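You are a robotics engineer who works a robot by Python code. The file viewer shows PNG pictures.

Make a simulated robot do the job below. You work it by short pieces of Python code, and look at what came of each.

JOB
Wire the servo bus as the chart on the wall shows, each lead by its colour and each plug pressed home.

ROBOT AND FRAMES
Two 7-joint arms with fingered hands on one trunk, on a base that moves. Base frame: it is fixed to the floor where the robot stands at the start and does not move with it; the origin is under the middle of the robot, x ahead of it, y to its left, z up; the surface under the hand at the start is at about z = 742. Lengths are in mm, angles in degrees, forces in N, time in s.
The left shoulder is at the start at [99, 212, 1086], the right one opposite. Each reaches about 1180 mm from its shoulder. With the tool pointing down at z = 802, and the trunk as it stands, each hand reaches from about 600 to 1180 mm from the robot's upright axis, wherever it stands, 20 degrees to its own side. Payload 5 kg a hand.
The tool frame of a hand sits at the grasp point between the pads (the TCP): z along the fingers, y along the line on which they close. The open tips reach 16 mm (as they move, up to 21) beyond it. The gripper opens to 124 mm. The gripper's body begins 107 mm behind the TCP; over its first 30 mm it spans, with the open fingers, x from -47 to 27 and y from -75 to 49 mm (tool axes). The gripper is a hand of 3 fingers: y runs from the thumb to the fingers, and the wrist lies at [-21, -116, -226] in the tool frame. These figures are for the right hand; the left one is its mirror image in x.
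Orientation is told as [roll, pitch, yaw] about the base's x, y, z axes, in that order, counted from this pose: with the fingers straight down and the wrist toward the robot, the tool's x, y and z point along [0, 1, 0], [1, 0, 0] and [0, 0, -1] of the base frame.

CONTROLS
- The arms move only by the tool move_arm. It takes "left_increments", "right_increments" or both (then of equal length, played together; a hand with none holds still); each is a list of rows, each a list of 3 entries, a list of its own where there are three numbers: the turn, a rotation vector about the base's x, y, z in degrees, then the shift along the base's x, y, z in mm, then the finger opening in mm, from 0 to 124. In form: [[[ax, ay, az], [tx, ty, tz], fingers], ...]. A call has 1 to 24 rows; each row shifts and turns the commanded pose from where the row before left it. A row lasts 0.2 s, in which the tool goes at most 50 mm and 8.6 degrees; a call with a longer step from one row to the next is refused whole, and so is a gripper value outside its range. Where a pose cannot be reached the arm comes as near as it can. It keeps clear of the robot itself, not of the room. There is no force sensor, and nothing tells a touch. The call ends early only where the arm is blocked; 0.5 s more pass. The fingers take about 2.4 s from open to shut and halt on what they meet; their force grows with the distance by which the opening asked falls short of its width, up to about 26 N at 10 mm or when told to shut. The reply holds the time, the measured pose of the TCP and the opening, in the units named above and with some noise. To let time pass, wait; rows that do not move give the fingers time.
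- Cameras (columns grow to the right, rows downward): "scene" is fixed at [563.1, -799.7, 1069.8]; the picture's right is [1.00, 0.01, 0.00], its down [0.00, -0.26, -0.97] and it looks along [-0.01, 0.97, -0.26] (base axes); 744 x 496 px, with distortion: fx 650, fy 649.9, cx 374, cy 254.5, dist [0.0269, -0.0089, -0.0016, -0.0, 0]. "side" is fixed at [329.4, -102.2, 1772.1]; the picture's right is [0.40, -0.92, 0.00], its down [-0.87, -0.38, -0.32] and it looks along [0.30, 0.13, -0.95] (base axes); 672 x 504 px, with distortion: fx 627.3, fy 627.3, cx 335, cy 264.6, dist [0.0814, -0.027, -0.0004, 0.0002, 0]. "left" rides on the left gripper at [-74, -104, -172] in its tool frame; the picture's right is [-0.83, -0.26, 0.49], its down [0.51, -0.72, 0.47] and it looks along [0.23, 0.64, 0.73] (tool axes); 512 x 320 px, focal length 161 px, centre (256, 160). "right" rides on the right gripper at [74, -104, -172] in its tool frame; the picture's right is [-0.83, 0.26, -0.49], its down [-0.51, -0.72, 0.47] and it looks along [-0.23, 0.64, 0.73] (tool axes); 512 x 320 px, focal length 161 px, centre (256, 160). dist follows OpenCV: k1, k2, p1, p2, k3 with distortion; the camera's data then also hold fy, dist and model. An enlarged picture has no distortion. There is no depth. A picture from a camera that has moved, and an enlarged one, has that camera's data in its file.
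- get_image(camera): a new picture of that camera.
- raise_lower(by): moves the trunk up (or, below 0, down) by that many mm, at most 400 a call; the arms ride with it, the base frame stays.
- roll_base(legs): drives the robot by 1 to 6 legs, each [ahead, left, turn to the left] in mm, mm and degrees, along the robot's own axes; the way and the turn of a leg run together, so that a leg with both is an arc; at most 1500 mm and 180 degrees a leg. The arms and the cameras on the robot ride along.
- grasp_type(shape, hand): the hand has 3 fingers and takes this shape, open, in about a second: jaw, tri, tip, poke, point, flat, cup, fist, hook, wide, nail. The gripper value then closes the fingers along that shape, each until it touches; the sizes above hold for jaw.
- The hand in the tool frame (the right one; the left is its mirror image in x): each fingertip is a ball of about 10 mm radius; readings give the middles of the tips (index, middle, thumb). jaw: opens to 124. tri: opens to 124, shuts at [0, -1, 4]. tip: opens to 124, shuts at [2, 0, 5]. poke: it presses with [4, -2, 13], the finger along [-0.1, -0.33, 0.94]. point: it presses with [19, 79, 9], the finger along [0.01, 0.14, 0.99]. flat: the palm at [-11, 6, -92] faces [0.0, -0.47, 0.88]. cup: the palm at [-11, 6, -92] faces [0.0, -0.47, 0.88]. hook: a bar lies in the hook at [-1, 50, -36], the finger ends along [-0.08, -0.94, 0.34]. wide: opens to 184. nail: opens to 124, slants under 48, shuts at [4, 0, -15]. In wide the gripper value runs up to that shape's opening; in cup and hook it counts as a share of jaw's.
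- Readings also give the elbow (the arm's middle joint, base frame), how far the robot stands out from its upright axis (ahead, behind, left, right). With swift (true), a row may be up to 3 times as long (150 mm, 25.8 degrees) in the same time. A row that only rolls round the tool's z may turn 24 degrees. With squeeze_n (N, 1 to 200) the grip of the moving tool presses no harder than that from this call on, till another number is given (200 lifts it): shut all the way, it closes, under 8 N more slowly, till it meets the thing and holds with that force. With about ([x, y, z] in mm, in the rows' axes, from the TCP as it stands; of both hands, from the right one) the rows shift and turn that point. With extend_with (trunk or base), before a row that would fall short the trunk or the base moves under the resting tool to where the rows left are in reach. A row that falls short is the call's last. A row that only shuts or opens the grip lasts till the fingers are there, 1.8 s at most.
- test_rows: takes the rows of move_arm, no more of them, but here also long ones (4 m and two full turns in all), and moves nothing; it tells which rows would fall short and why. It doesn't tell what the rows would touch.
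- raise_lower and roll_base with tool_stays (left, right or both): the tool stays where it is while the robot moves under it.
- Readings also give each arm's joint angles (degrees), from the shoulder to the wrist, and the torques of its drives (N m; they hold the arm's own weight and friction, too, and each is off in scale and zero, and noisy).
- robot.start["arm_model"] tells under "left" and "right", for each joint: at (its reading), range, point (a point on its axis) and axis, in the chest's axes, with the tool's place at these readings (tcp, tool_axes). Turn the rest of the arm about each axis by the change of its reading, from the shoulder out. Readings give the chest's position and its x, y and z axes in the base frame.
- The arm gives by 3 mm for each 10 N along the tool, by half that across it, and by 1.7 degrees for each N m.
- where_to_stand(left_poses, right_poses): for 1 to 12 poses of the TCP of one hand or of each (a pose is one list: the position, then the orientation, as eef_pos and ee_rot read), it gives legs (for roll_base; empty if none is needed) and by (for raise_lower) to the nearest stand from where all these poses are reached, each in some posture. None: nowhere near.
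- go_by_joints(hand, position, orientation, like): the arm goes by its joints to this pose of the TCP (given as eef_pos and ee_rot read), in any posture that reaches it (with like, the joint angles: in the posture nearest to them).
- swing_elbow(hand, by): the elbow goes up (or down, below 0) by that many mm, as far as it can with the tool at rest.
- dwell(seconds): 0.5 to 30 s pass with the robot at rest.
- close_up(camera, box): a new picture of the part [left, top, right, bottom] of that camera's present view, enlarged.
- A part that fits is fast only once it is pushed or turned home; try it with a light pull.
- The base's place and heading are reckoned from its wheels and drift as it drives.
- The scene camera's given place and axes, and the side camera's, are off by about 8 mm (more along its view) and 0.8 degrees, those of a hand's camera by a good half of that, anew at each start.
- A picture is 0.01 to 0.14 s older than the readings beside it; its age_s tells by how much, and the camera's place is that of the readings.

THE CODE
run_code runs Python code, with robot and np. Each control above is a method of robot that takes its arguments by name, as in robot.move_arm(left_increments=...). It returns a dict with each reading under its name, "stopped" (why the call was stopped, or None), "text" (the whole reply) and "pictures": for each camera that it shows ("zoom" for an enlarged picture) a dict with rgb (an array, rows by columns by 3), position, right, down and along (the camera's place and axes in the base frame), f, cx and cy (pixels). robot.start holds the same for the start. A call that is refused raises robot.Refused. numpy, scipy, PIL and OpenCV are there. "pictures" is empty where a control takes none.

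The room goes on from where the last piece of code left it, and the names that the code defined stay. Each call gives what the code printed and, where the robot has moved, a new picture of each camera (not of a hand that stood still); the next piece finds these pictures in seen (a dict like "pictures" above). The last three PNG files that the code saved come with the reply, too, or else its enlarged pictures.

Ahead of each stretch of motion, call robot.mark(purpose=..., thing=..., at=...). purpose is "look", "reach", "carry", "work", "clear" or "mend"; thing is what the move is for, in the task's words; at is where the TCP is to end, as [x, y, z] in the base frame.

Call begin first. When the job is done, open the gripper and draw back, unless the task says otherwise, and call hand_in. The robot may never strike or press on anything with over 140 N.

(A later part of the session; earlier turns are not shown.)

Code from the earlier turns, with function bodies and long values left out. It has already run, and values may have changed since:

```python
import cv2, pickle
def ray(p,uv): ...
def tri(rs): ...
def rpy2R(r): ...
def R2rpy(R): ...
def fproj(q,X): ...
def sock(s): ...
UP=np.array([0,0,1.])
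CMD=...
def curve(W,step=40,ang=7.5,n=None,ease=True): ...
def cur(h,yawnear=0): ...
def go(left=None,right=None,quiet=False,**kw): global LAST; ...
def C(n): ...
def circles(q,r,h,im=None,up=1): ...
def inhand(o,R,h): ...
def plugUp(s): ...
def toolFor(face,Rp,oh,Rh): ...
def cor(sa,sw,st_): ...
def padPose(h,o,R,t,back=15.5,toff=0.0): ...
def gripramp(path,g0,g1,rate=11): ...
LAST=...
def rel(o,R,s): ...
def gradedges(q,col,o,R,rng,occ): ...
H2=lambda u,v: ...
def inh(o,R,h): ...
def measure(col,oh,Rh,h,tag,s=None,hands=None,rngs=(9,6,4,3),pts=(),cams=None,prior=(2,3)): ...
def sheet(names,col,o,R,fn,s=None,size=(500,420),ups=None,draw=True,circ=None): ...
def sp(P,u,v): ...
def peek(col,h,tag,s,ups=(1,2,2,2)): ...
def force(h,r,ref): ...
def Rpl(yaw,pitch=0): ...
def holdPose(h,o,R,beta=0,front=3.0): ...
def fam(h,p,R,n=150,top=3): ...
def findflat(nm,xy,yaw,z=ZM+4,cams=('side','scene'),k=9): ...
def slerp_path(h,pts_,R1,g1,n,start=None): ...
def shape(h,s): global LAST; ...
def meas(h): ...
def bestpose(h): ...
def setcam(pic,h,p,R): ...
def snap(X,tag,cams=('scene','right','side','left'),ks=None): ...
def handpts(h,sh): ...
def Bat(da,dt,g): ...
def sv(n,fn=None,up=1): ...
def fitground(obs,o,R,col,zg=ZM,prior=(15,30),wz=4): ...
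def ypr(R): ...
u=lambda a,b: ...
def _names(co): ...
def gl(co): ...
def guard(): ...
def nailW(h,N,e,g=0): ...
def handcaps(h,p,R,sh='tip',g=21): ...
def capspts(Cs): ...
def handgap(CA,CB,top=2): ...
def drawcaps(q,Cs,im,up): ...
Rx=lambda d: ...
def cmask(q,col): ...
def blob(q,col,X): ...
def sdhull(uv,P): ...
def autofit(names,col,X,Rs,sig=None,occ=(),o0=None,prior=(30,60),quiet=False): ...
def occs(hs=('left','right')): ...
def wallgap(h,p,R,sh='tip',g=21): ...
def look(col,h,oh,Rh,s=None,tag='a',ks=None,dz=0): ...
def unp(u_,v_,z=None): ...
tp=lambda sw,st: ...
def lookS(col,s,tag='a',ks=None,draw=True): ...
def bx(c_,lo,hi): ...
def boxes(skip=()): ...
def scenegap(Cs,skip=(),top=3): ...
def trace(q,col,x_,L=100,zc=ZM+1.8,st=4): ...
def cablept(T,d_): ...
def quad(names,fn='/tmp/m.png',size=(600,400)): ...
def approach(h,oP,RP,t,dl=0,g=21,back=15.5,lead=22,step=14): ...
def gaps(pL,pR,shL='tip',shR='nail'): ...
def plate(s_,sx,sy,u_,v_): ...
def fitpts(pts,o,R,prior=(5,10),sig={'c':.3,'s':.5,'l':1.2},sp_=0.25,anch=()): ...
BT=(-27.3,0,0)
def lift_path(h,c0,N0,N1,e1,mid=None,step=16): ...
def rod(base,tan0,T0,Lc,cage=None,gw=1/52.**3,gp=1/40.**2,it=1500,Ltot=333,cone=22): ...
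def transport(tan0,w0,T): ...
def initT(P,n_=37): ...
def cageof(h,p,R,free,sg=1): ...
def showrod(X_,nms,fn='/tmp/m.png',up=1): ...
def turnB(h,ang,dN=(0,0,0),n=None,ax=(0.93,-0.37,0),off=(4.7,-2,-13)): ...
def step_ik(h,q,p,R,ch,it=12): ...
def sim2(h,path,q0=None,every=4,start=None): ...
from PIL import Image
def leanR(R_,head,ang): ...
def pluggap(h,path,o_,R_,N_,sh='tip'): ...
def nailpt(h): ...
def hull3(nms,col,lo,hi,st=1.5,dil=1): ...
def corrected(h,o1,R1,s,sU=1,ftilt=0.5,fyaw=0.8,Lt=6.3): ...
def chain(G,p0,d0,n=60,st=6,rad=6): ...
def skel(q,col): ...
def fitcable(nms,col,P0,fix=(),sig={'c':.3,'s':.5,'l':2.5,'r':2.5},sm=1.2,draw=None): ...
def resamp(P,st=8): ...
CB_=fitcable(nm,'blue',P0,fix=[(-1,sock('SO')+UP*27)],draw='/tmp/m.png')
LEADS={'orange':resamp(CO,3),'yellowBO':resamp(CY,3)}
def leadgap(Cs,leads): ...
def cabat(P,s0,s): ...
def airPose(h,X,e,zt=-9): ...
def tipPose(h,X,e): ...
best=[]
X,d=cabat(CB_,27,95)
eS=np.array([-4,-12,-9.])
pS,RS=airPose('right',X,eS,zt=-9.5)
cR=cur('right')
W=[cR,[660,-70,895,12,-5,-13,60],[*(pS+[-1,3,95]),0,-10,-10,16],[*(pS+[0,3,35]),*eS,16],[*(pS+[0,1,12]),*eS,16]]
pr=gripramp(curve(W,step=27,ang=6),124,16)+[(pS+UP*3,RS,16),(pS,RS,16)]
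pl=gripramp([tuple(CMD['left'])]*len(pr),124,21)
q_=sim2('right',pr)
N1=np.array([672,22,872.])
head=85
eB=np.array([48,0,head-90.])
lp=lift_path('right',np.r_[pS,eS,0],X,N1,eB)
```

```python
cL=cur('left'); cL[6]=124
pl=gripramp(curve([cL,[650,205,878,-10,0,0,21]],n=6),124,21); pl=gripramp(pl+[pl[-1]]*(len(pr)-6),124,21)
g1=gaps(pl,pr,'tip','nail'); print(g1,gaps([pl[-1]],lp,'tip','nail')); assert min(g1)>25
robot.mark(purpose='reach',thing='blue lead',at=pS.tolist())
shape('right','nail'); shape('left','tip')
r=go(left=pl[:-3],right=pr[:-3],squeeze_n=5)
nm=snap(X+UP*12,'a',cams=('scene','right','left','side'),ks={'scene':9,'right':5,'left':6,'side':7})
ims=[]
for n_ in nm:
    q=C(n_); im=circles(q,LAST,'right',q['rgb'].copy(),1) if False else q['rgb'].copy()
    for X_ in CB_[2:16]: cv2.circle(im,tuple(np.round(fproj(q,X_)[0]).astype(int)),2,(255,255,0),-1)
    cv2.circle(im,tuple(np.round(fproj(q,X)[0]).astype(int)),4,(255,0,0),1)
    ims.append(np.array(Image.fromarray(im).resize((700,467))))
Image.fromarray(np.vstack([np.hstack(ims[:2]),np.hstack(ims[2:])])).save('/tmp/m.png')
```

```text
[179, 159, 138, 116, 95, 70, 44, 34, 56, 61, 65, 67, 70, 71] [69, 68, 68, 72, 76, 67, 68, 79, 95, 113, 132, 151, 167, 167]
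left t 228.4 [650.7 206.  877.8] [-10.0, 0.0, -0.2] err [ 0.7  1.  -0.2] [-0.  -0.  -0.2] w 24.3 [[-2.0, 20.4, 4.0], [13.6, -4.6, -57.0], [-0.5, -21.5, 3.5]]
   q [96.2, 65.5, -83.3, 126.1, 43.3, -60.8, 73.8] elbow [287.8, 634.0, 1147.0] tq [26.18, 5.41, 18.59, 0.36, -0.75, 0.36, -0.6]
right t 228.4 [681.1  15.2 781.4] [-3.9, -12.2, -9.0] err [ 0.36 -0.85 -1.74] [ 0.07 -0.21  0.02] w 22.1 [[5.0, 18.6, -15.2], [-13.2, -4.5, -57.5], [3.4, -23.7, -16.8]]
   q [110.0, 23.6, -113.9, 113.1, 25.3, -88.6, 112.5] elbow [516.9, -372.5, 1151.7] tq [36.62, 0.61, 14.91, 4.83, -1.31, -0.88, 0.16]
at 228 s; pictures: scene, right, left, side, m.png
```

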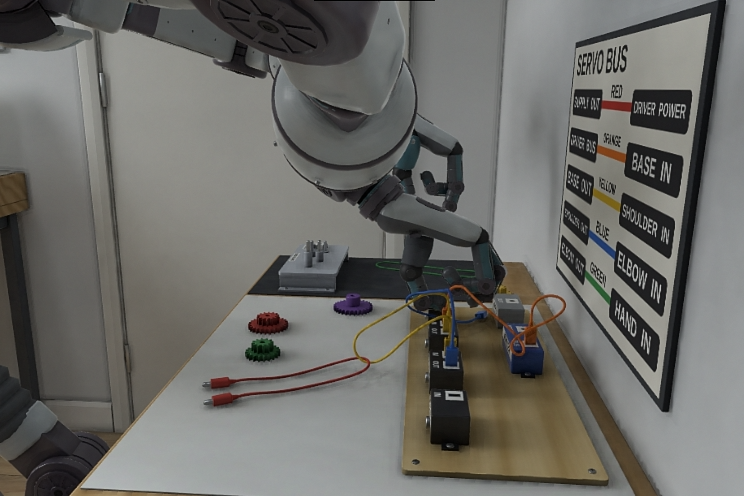

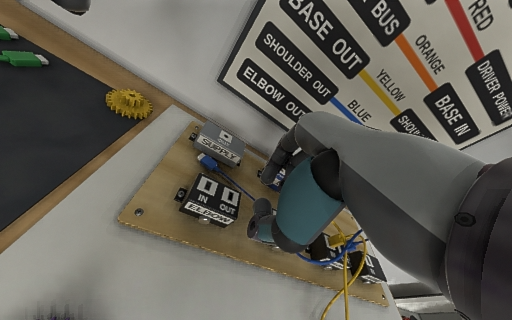

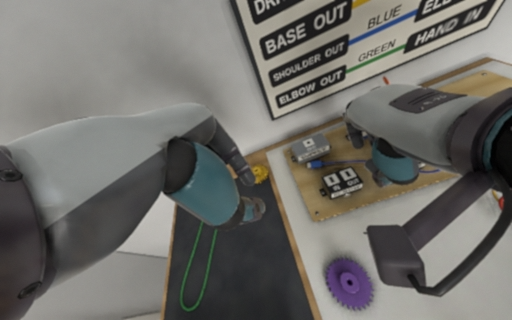

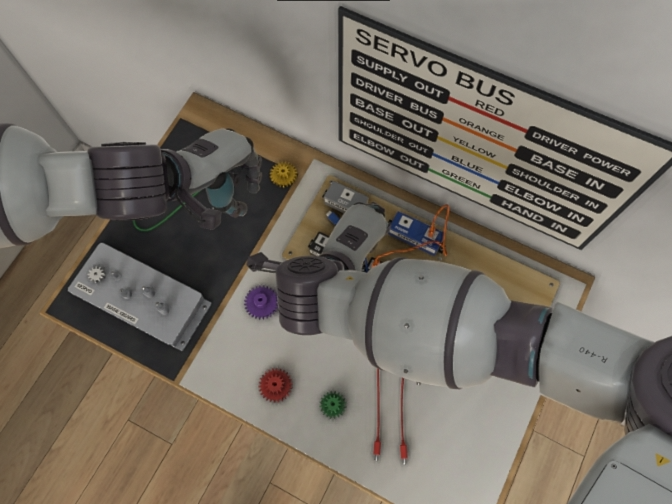

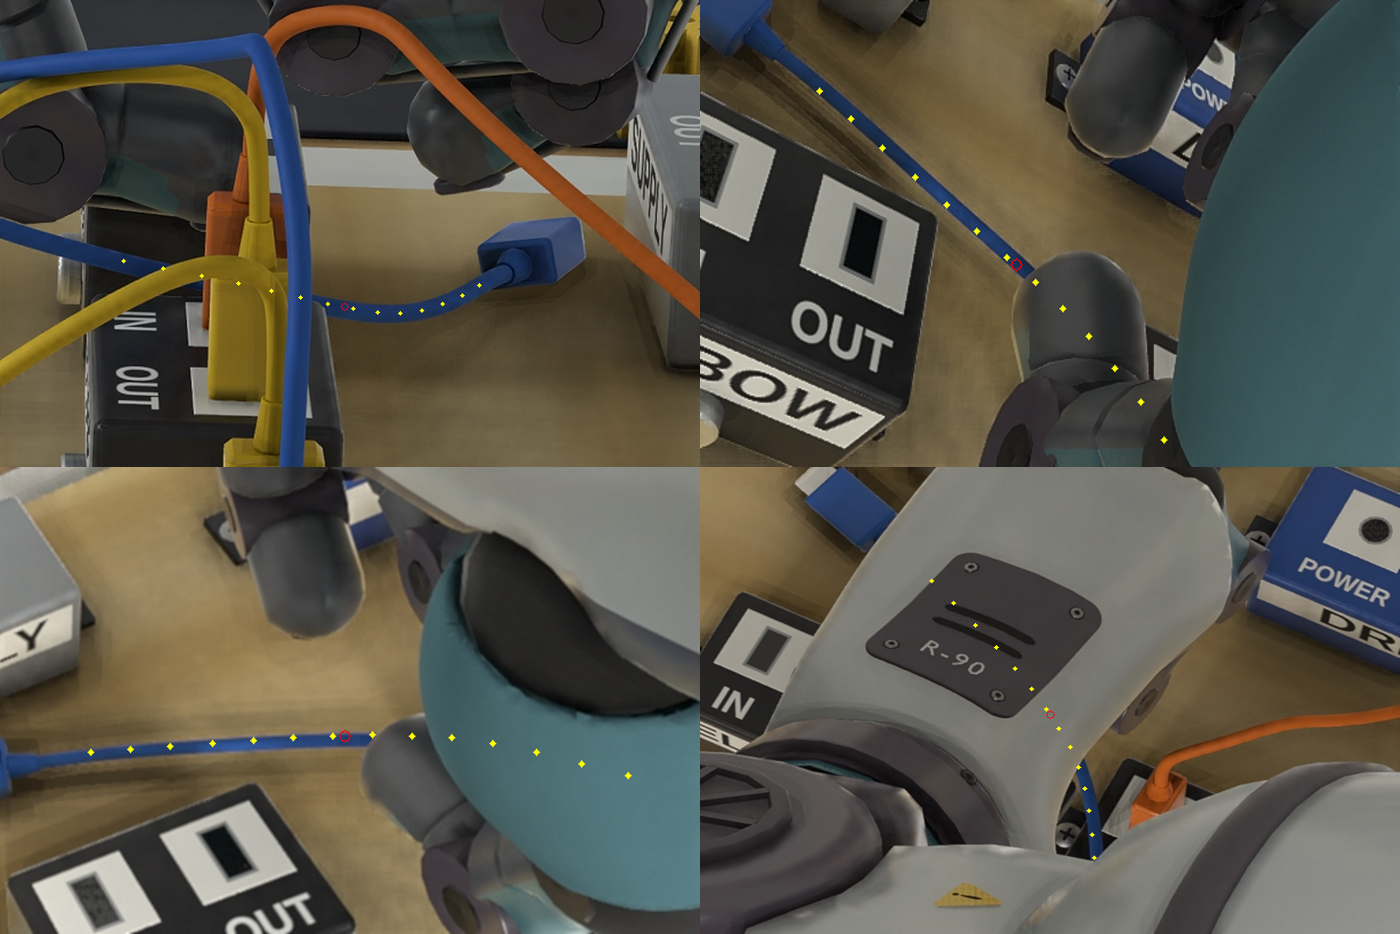

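```python
ref=LAST['right_joint torques']
robot.mark(purpose='reach',thing='blue lead',at=pS.tolist())
r=go(right=[(pS+[0,1,13],RS,17),(pS+UP*5,RS,17),(pS+UP*.5,RS,17),(pS+UP*.5,RS,0),(pS+UP*.5,RS,0),(pS+UP*.5,RS,0)],squeeze_n=5); print(force('right',r,ref))
nm=snap(X+UP*5,'a',cams=('scene','right','left'),ks={'scene':9,'right':5,'left':6}); quad(nm,size=(700,467))
```

```text
right t 231.2 [679.8  12.8 759.4] [-3.9, -12.0, -9.1] err [-0.94 -0.94 -0.8 ] [ 0.1  -0.02 -0.08] w 0.0 [[6.4, 7.2, -13.9], [-13.2, -4.7, -60.1], [3.6, -9.2, -16.1]]
   q [108.5, 23.2, -115.1, 111.5, 23.6, -87.5, 113.5] elbow [517.4, -371.0, 1140.0] tq [36.49, -0.08, 14.67, 5.28, -1.34, -0.87, 0.08]
[ 0.67 -0.52 -0.04]
at 232 s; pictures: scene, right, side, m.png
```

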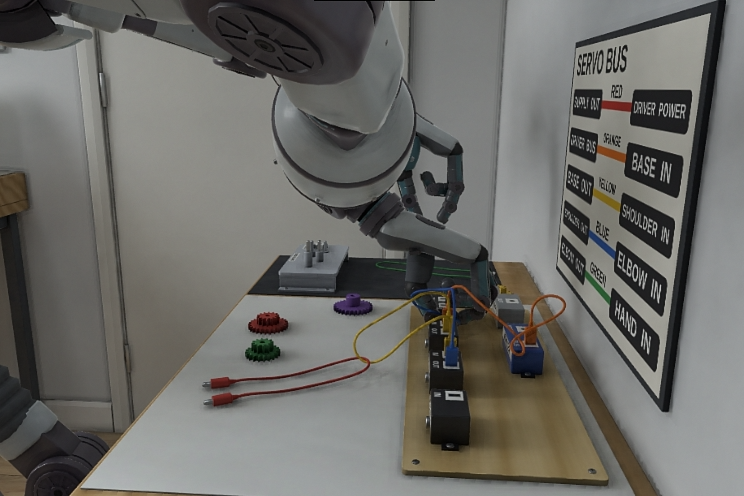

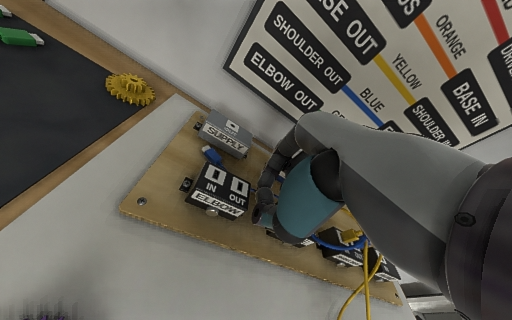

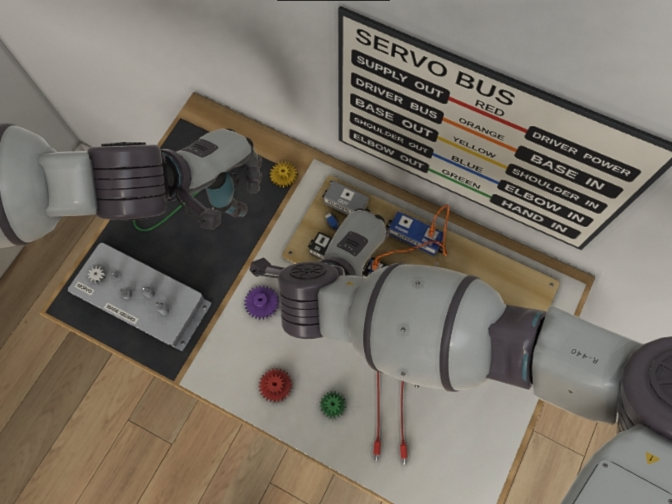

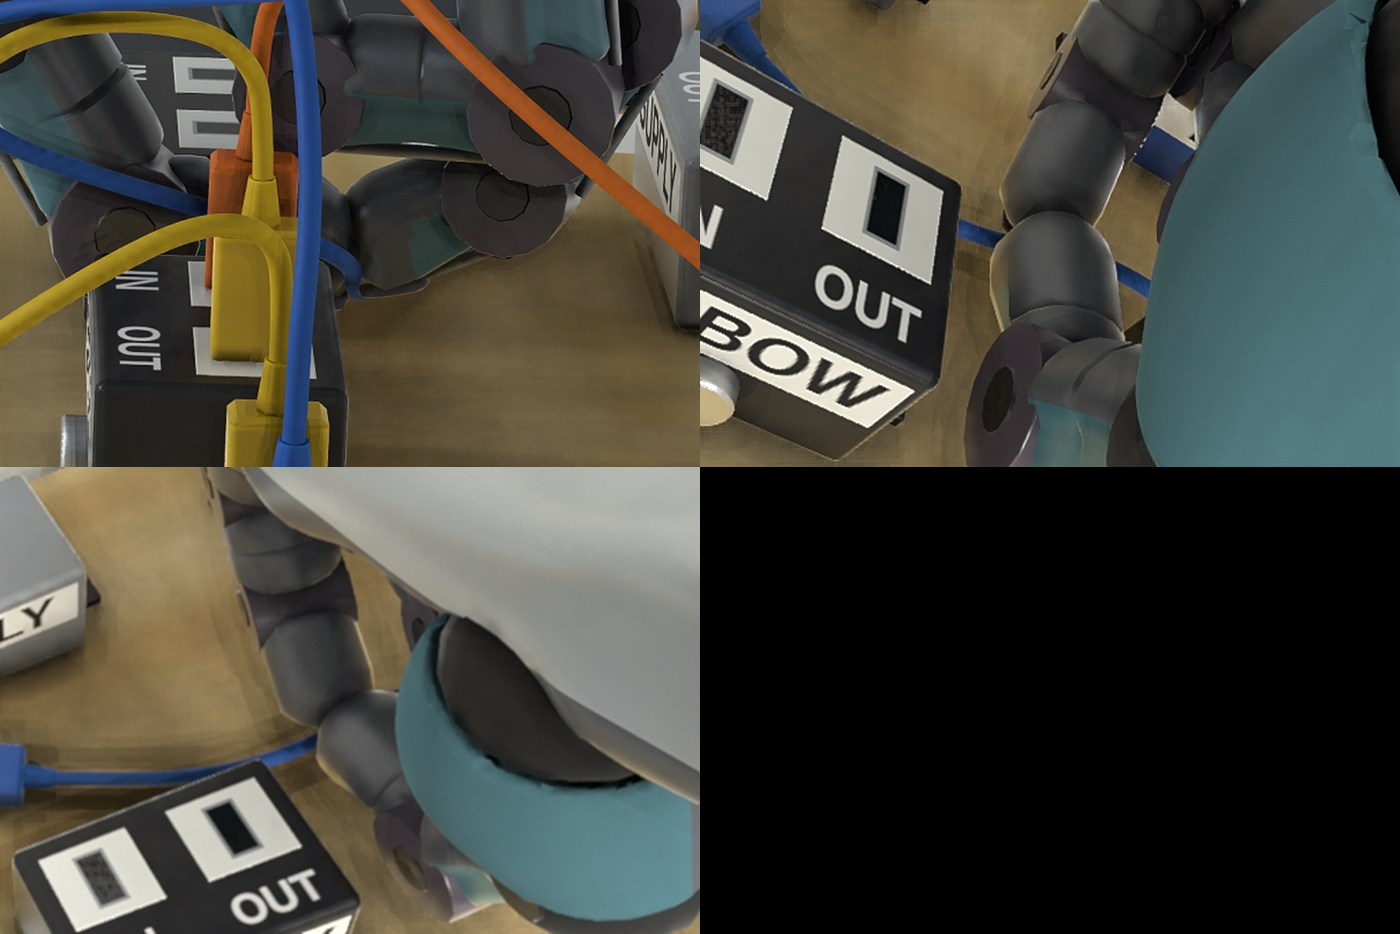

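```python
N1=np.array([680,24,874.]); eB=np.array([48,0,-3.]); c0=cur('right')
lp=lift_path('right',c0,X+[6,0,0],N1,eB)
robot.mark(purpose='carry',thing='blue lead, lifted so the left hand can take its other plug',at=lp[-1][0].tolist())
r=go(right=lp,squeeze_n=5)
X0=N1+np.array([0,52,-48])
names=snap(X0,'a',ks={'scene':7,'side':6,'left':4,'right':4}); quad(names,size=(700,467))
```

```text
right t 234.9 [681.1  24.3 867.6] [48.0, 0.1, -3.3] err [-0.41  0.15 -0.68] [ 0.01  0.1  -0.3 ] w 0.0 [[7.2, 7.1, -13.3], [-12.5, -3.8, -68.8], [3.6, -9.2, -16.1]]
   q [99.7, 48.6, -98.8, 117.8, 16.9, -34.2, 125.9] elbow [395.1, -548.5, 1120.9] tq [31.82, 4.51, 16.09, 7.83, -0.94, 0.39, 0.04]
at 236 s; pictures: scene, right, side, m.png
```

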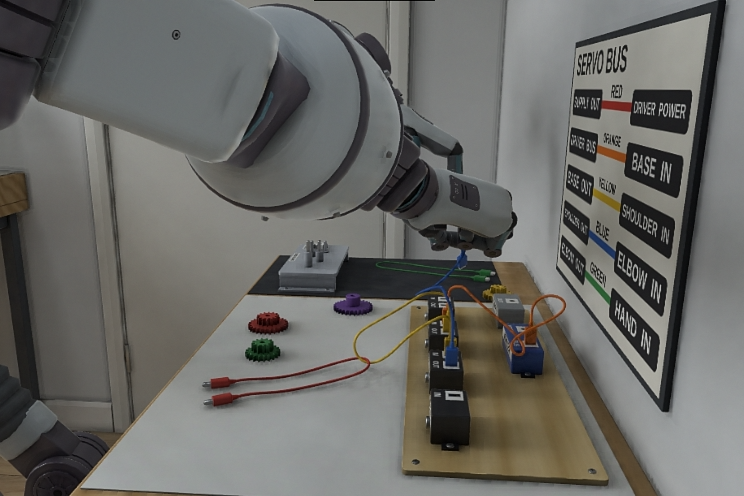

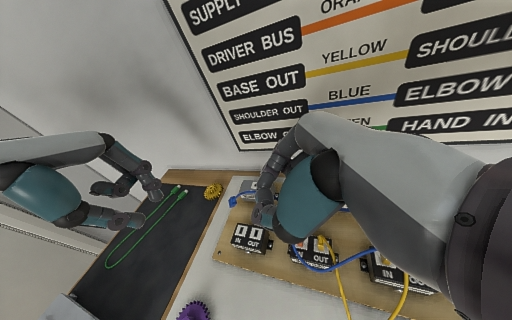

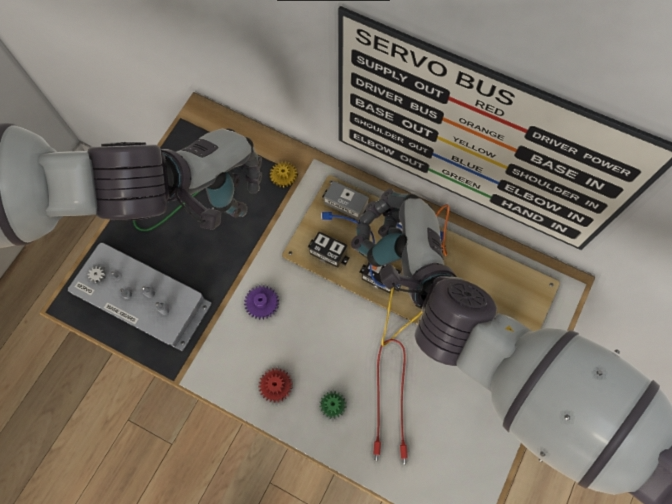

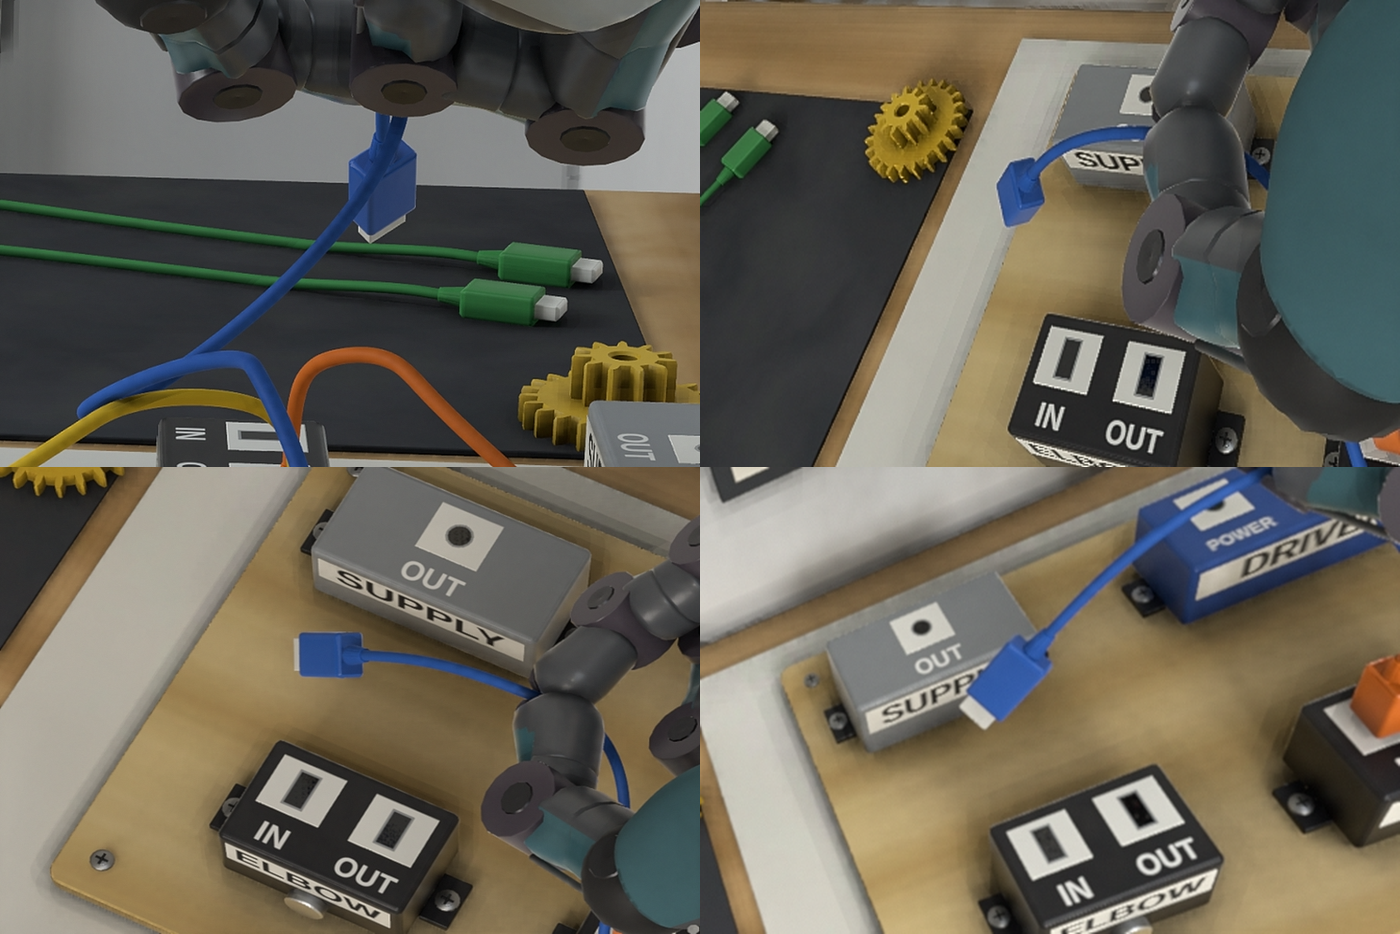

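```python
def qpt(n_,u,v,size=(700,467)):
    q=C(n_); H,W=q['rgb'].shape[:2]; return ray(q,np.array([(u%size[0])*W/size[0],(v%size[1])*H/size[1]]))
Xc=tri([qpt('c_a',385,188),qpt('s_a',330,655),qpt('r_a',1020,192)])[0]; print(Xc)
names=snap(Xc,'a',ks={'scene':12,'side':10,'left':8,'right':8})
oP,RP=autofit(names,'blue',Xc,[Rpl(95,48)@Rx(a_) for a_ in (-40,0,40)],occ=occs())
sheet(names,'blue',oP,RP,'/tmp/m.png',None,size=(600,480),ups=(1,2,1,2))
CBh=handcaps('right',*CMD['right'][:2],'nail',10)
for dl in (0,-10,10):
  for t_ in (45,55,65):
    pA,RA=padPose('left',oP,RP@Rx(dl),t_); CA=handcaps('left',pA,RA,'tip',21)
    print(dl,t_,pA.round(0),R2rpy(RA).round(0),handgap(CA,CBh),scenegap(CA,top=1))
```

```text
[687.86  85.02 833.45]
fit [688.6   91.41 826.3 ] [ 80.7  50.5 -39.7] cost [np.float64(24.3), np.float64(24.3), np.float64(24.7)] n [('c_a', 73), ('r_a', 79), ('s_a', 84), ('l_a', 88)] shifts [-0.  -0.1  0.2  0.5  0.1 -0.1  0.3  1.2] sd [0.4 0.6 0.5 0.6 0.9 0.8]
0 45 [685.  83. 842.] [-13. -24.  23.] [(25, 'thenar', 'th1'), (28, 'thenar', 'th2')] [(43, 'E', 'th2')]
0 55 [685.  82. 843.] [ -3. -24.  23.] [(13, 'thenar', 'th1'), (16, 'thenar', 'th2')] [(43, 'E', 'th2')]
0 65 [686.  81. 843.] [  7. -24.  23.] [(-13, 'cam', 'flange'), (-1, 'thenar', 'th1')] [(43, 'E', 'th2')]
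-10 45 [685.  83. 842.] [-17. -29.  33.] [(19, 'thenar', 'th1'), (22, 'thenar', 'th2')] [(41, 'E', 'th2')]
-10 55 [685.  82. 842.] [ -7. -29.  33.] [(2, 'cam', 'flange'), (6, 'thenar', 'th1')] [(41, 'E', 'th2')]
-10 65 [685.  81. 843.] [  3. -29.  33.] [(-24, 'cam', 'flange'), (-10, 'bracket', 'flange')] [(41, 'E', 'th2')]
10 45 [686.  83. 843.] [ -9. -18.  15.] [(31, 'thenar', 'th1'), (34, 'thenar', 'th2')] [(44, 'E', 'th2')]
10 55 [686.  82. 843.] [  1. -18.  15.] [(19, 'thenar', 'th1'), (23, 'thenar', 'th2')] [(45, 'E', 'th2')]
10 65 [686.  81. 843.] [ 11. -18.  15.] [(1, 'cam', 'flange'), (7, 'thenar', 'th1')] [(45, 'E', 'th2')]
at 236 s; pictures: m.png
```

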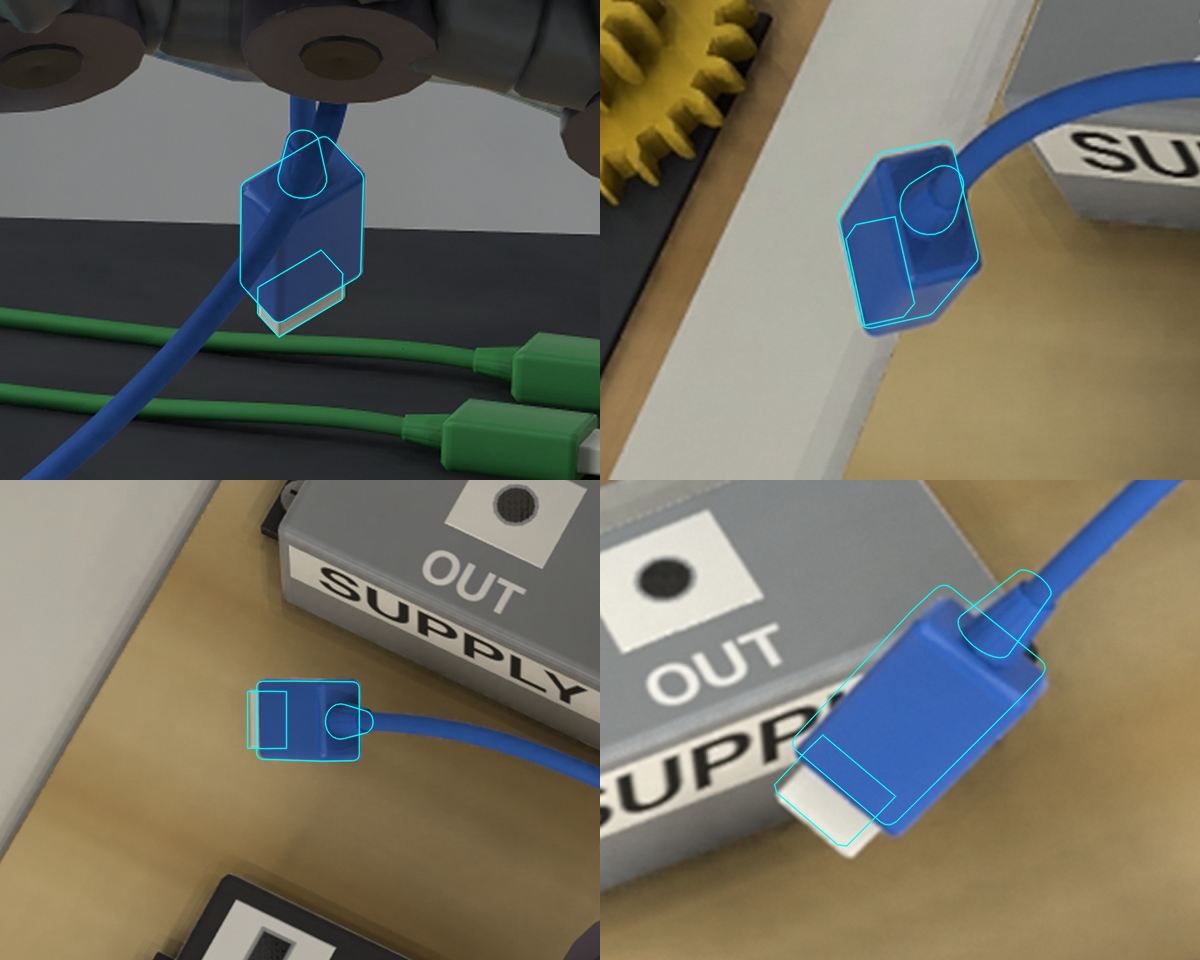

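```python
tA,dlA=53,10
pA,RA=padPose('left',oP,RP@Rx(dlA),tA); eA=R2rpy(RA); c0=cur('left')
pre=pA+RP[:,2]*20-RA[:,2]*8
path=curve([c0,[660,140,872,-8,-12,10,23],[*pre,*(eA*.9+c0[3:6]*.1),23],[*pA,*eA,23]],step=18,ang=6)
print(pA,eA,len(path)); sim2('left',path)
print(gaps(path,[CMD['right']],'tip','nail')); print(pluggap('left',path,oP,RP,nailpt('right')))
```

```text
[685.85  82.33 842.77] [ -1.42 -18.35  14.5 ] 9
0 [651. 195. 878.] [ 95.  64. -83. 127.  38. -63.  79.] elb [ 296.  627. 1142.] (224, 268) 0.0
4 [663. 127. 870.] [ 91.  52. -85. 130.  16. -82.  95.] elb [ 365.  565. 1088.] (182, 293) 0.0
8 [686.  82. 843.] [ 90.  41. -89. 123.   8. -93.  97.] elb [ 417.  496. 1054.] (145, 276) 0.0
left worst (table, wall) [145 268] miss 0.0 joint step 8
[155, 140, 119, 95, 72, 49, 35, 27, 22]
[(96, 111, 'idx3'), (82, 95, 'idx3'), (68, 79, 'idx3'), (54, 63, 'idx3'), (40, 47, 'idx3'), (25, 31, 'idx3'), (10, 16, 'idx3'), (3, 9, 'idx3'), (3, 11, 'idx3')]
at 236 s; pictures: none, as the robot has not moved
```

```python
robot.mark(purpose='reach',thing='second blue plug',at=pA.tolist())
r=go(left=path,squeeze_n=15)
Xc=oP-RP[:,0]*10
names=snap(Xc,'a',ks={'scene':12,'side':10,'left':8,'right':8})
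o2,R2=autofit(names,'blue',Xc,[RP],occ=occs(),o0=oP)
sheet(names,'blue',o2,R2,'/tmp/m.png',None,size=(600,480),ups=(1,2,1,2))
inhand(o2,R2,'left'); pA2,RA2=padPose('left',o2,R2@Rx(dlA),tA); print('shift in tool axes',(pA2-pA)@RA)
```

```text
left t 237.8 [683.8  83.5 843.4] [-1.7, -18.3, 14.3] err [-2.05  1.17  0.63] [-0.26 -0.02 -0.29] w 21.3 [[-1.7, 21.2, 6.1], [13.6, -4.6, -57.0], [-0.3, -22.8, 3.9]]
   q [90.9, 41.0, -88.8, 123.6, 8.7, -93.1, 97.2] elbow [417.0, 499.6, 1055.0] tq [32.27, 1.29, 17.93, 2.8, -1.57, -0.53, -0.53]
fit [689.77  86.04 819.28] [ 74.7  55.2 -43.6] cost [np.float64(66.2)] n [('c_a', 79), ('r_a', 97), ('l_a', 65)] shifts [-0.1 -0.1  0.4  0.3  0.2  1.4] sd [0.5 1.4 0.7 0.8 1.2 1.3]
in hand: face [ 3.2  -2.91 23.71] axis [0.52 0.01 0.86] w [-0.13 -0.99  0.09] t_eff 58.9
shift in tool axes [-3.54 -2.55  5.94]
at 238 s; pictures: scene, left, side, m.png
```

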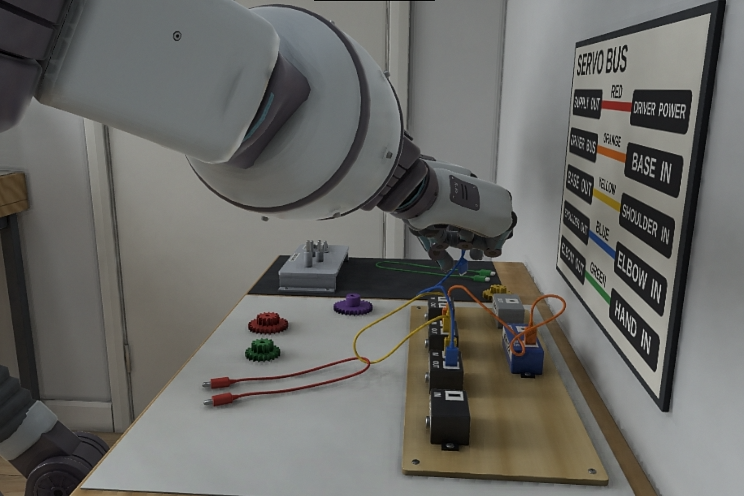

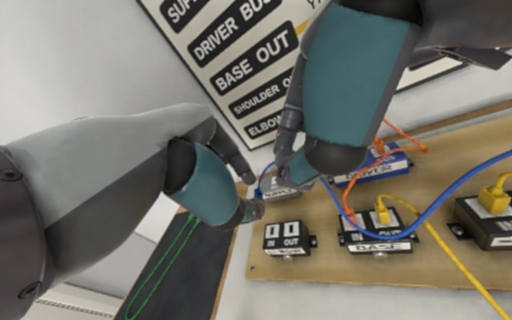

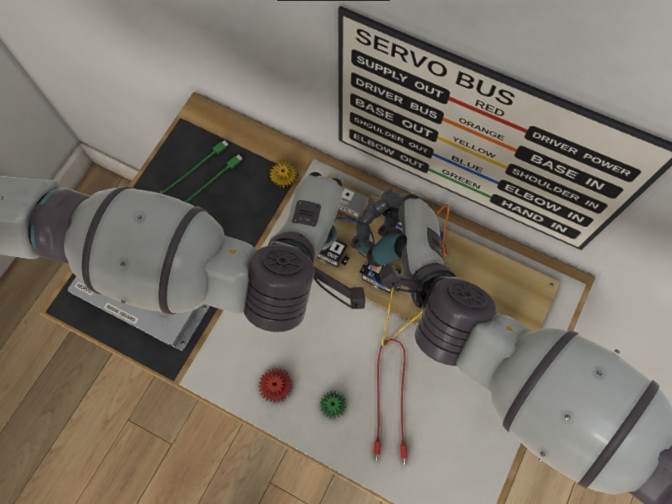

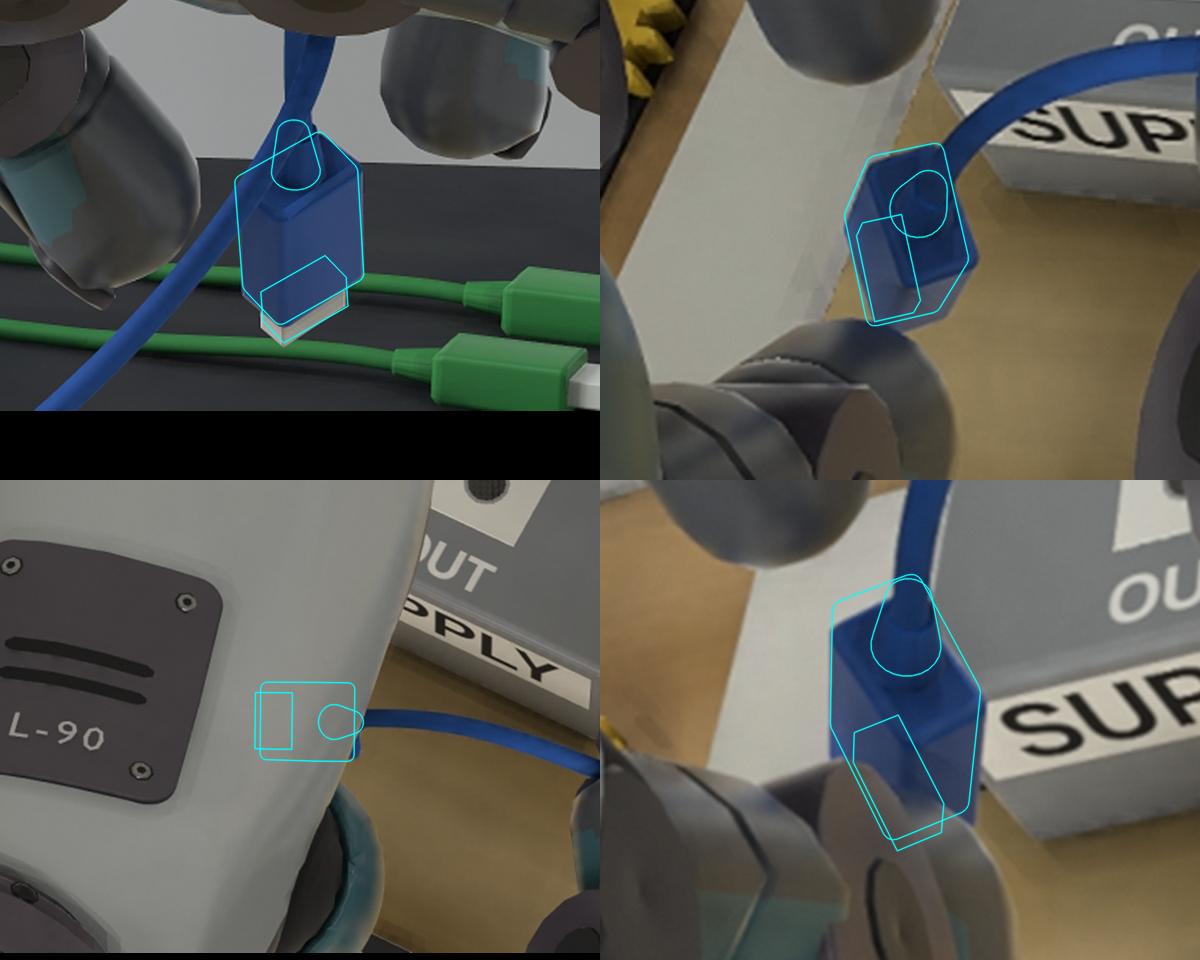

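```python
Xc=o2-R2[:,0]*10
names=snap(Xc,'a',cams=('scene','right','left'),ks={'scene':12,'left':8,'right':8})
o3,R3=autofit(names,'blue',Xc,[R2],occ=occs(),o0=o2); print(o3-o2)
inhand(o3,R3,'left'); pA2,RA2=padPose('left',o3,R3@Rx(dlA),tA+2); print('shift in tool axes',(pA2-pA)@RA,R2rpy(RA2),handgap(handcaps('left',pA2,RA2,'tip',21),CBh))
r=robot.get_image(camera='left'); print(r['t'] if 't' in r else r.keys(),r.get('left_eef_pos'))
sheet(names,'blue',o3,R3,'/tmp/m.png',None,size=(600,480),ups=(1,2,2))
```

```text
fit [689.79  86.02 819.24] [ 74.7  55.5 -43.5] cost [np.float64(66.8)] n [('c_a', 78), ('r_a', 98), ('l_a', 66)] shifts [-0.1 -0.1  0.4  0.3  0.2  1.5] sd [0.5 1.4 0.7 0.8 1.1 1.3]
[ 0.02 -0.02 -0.04]
in hand: face [ 3.18 -2.91 23.75] axis [0.51 0.01 0.86] w [-0.13 -0.99  0.09] t_eff 59.1
shift in tool axes [-3.67 -2.51  5.92] [ -5.14 -18.24  13.29] [(23, 'thenar', 'th1'), (27, 'thenar', 'th2')]
dict_keys(['stopped', 'text', 'taken', 'pictures']) None
at 238 s; pictures: m.png
```

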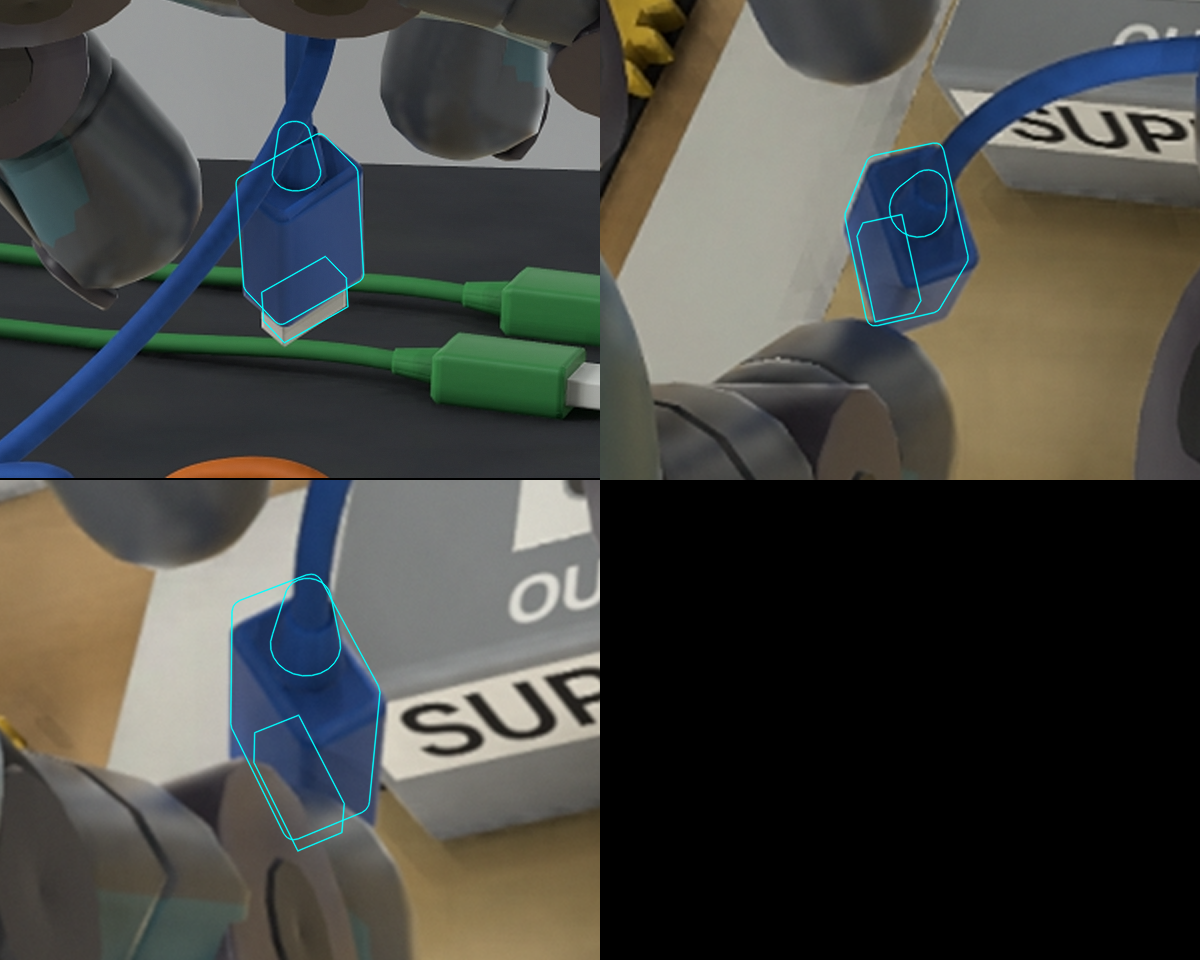

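```python
pA=pA+RA@np.array([-4.0,-2.2,6.8])+np.array([1.2,-0.6,0]); print(handgap(handcaps('left',pA,RA,'tip',21),CBh))
robot.mark(purpose='reach',thing='second blue plug',at=pA.tolist())
r=go(left=[(pA,RA,21),(pA,RA,0)],squeeze_n=15)
names=snap(Xc,'a',cams=('scene','right','left'),ks={'scene':12,'left':8,'right':8})
o3,R3=autofit(names,'blue',Xc,[R3],occ=occs(),o0=o3)
oh,Rh=inhand(o3,R3,'left')
sheet(names,'blue',o3,R3,'/tmp/m.png',None,size=(600,480),ups=(1,2,2))
```

```text
[(16, 'thenar', 'th1'), (20, 'thenar', 'th2')]
left t 239.7 [687.5  78.3 836.1] [-1.9, -18.3, 14.2] err [-0.61  0.6   0.38] [-0.45 -0.07 -0.45] w 5.9 [[-2.9, 12.0, 5.6], [13.7, -5.3, -63.6], [1.6, -15.0, 3.6]]
   q [90.3, 40.2, -88.9, 122.5, 8.1, -92.9, 97.3] elbow [418.5, 494.1, 1053.8] tq [32.95, 1.81, 17.89, 3.25, -1.49, -0.62, -0.51]
fit [690.65  80.61 818.54] [ 59.7  62.8 -50.1] cost [np.float64(18.2)] n [('c_a', 36), ('r_a', 26), ('l_a', 33)] shifts [ 0.1 -0.1  0.1  1.   1.6  6.4] sd [0.5 1.8 0.8 2.8 2.3 3.6]
in hand: face [ 2.61 -2.38 17.24] axis [0.35 0.03 0.94] w [-0.03 -1.    0.04] t_eff 69.6
at 240 s; pictures: scene, left, side, m.png
```

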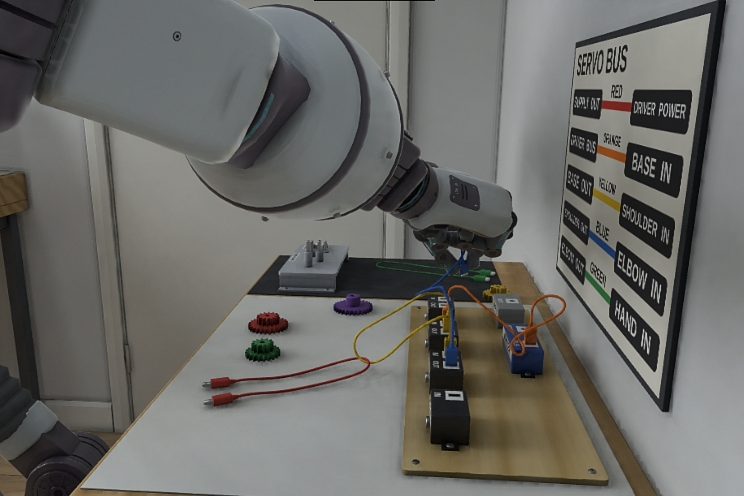

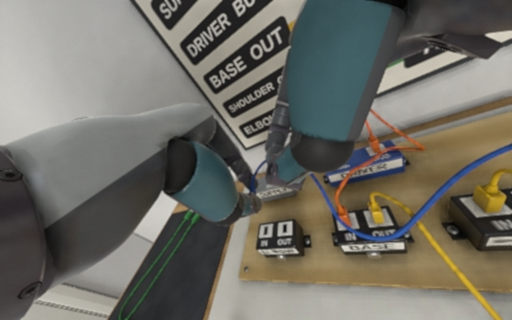

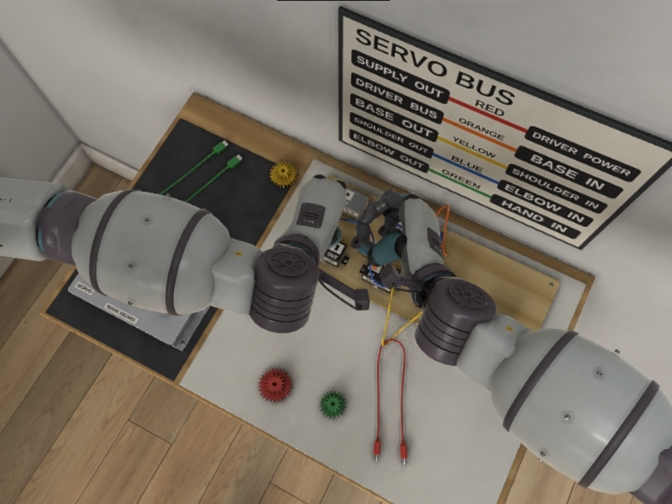

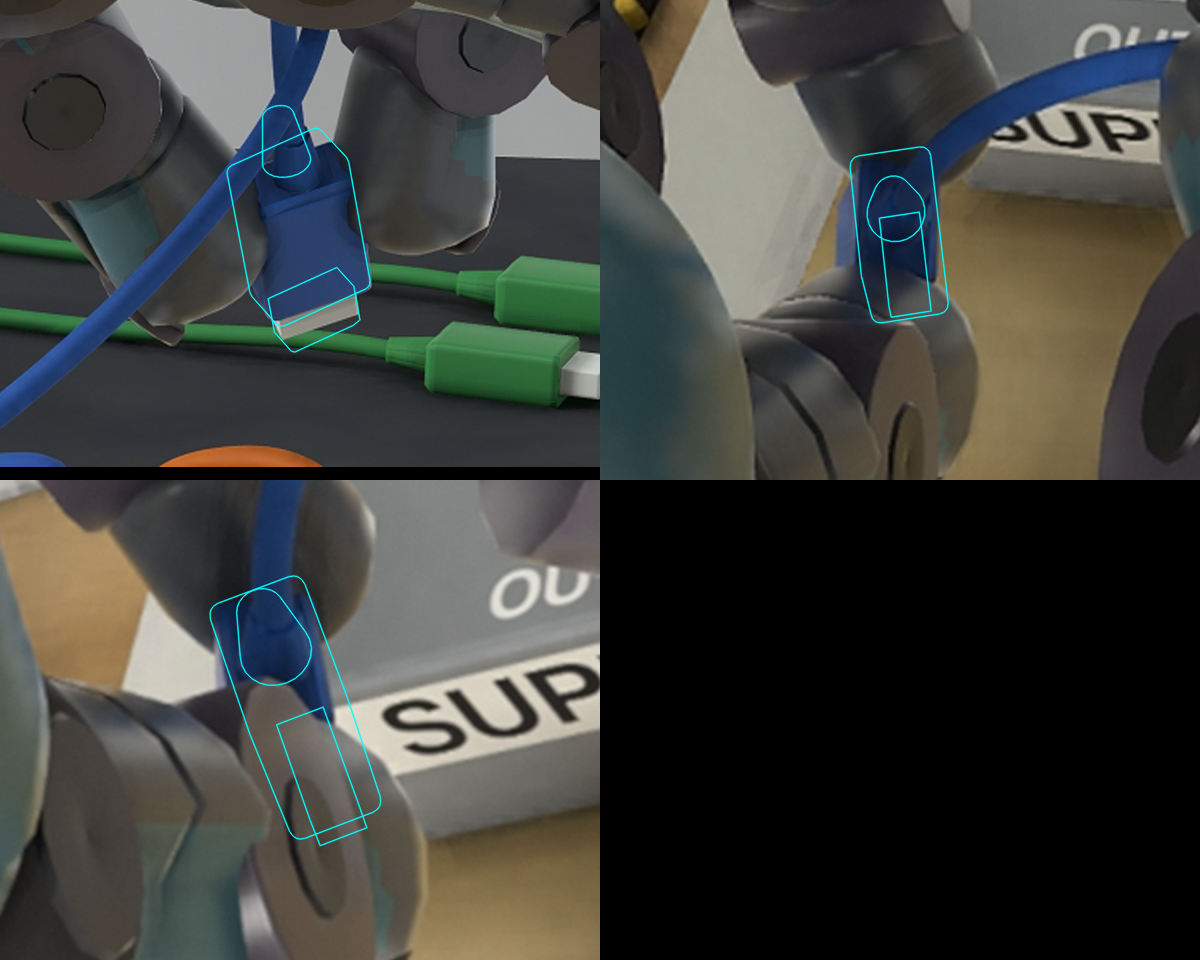

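```python
pts=[sp(tp(1,-1),284,339),sp(tp(-1,-1),357,310),sp(tp(1,1),274,322),sp(cor(1,-1,-1),366,280),sp((-20.3,0,-3.7),305,201),sp(BT,288,140),sp(cor(-1,-1,1),855,160),sp(BT,905,187),sp(BT,272,622)]
pA,RA,_=CMD['left']; a_=np.array([.51,0,.86]); w_=np.array([-.15,-.99,.09]); w_-=a_*(w_@a_); w_/=np.linalg.norm(w_); Rh=np.array([a_,w_,np.cross(a_,w_)]).T; oh=np.array([7,-1,17.5])
o3,R3=fitpts(pts,pA+RA@oh,RA@Rh,prior=(2,6)); oh,Rh=inhand(o3,R3,'left')
S=sock('EI'); pH,RH=toolFor(S+UP*20,plugUp(-1),oh,Rh); eH=R2rpy(RH); print(pH,eH)
pB,RB,_=CMD['right']; cR=cur('right'); cL=cur('left')
pr=[(pB,RB,15)]+curve([np.r_[pB,cR[3:6],15],np.r_[pB-RB[:,2]*25,cR[3:6],15],[665,-25,915,46,0,0,15]],step=18)
pl=[tuple(CMD['left'])]*3+curve([cL,[676,90,834,*(eH*.6+cL[3:6]*.4),0],[*pH,*eH,0]],step=15,ang=6.5)
sim2('left',pl); print(gaps(pl,pr,'tip','nail'))
pI,RI=toolFor(S,plugUp(-1),oh,Rh); print(scenegap(handcaps('left',pI,RI,'tip',10)))
```

```text
res mm [ 0.4  0.3 -0.4  0.1 -0.2 -0.3  0.1  0.1  0.3 -0.3 -0.1  0.  -0.2 -0.6  0.2  0.9  0.   0. ] shifts [-0.   0.   0.3 -0.3 -0.5 -0. ] sd [0.4 1.  0.4 0.8 1.1 1.6]
in hand: face [ 7.79 -0.77 18.09] axis [0.53 0.07 0.85] w [ 0.02 -1.    0.07] t_eff 57.9
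[667.61  87.68 817.06] [-32.07   4.15  -5.11]
0 [688.  78. 836.] [ 90.  40. -89. 122.   8. -93.  97.] elb [ 420.  492. 1049.] (138, 274) 0.0
4 [684.  84. 836.] [ 90.  45. -87. 124.  13. -82.  97.] elb [ 395.  527. 1061.] (148, 271) 0.0
8 [674.  90. 833.] [ 90.  55. -84. 121.  31. -53.  90.] elb [ 345.  583. 1090.] (162, 243) 0.0
11 [668.  88. 817.] [ 91.  57. -87. 116.  48. -38.  79.] elb [ 336.  593. 1100.] (151, 214) 0.0
left worst (table, wall) [138 214] miss 0.0 joint step 8
[16, 21, 31, 48, 70, 91, 105, 113, 118, 122, 126, 128]
[(6, 'E', 'idx3'), (18, 'Ek', 'th2'), (27, 'sup', 'mid1')]
at 240 s; pictures: none, as the robot has not moved
```

```python
robot.mark(purpose='carry',thing='second blue plug to ELBOW IN',at=pH.tolist())
r=go(left=pl,right=pr,squeeze_n=24)
names=snap(S+UP*14,'a',cams=('scene','right','side','left'),ks={'scene':12,'left':7,'side':10,'right':8})
sheet(names,'blue',S+UP*6,plugUp(-1),'/tmp/m.png','EI',size=(700,600),ups=(2,3,2,2),draw=False)
```

```text
left t 243.2 [668.1  89.3 817.7] [-32.4, 3.8, -4.8] err [0.49 1.62 0.64] [-0.36 -0.32  0.33] w 6.5 [[-3.4, 13.0, 4.6], [12.9, -2.8, -71.6], [-1.0, -14.4, 4.1]]
   q [91.3, 57.1, -87.0, 115.7, 47.9, -37.9, 79.1] elbow [333.6, 596.4, 1101.8] tq [29.96, 5.1, 19.43, 2.07, -0.28, 0.75, -0.62]
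right t 243.2 [664.2 -24.3 914.8] [46.1, -0.3, -0.2] err [-0.8  0.7 -0.2] [ 0.1 -0.3 -0.2] w 15.4 [[6.0, 18.4, -15.3], [-13.4, -4.0, -57.1], [2.7, -18.6, -16.2]]
   q [109.2, 55.7, -103.6, 122.7, 27.1, -30.3, 117.7] elbow [366.8, -588.1, 1173.9] tq [29.64, 2.07, 16.08, 5.69, -0.77, 0.64, 0.01]
at 243 s; pictures: scene, right, left, side, m.png
```

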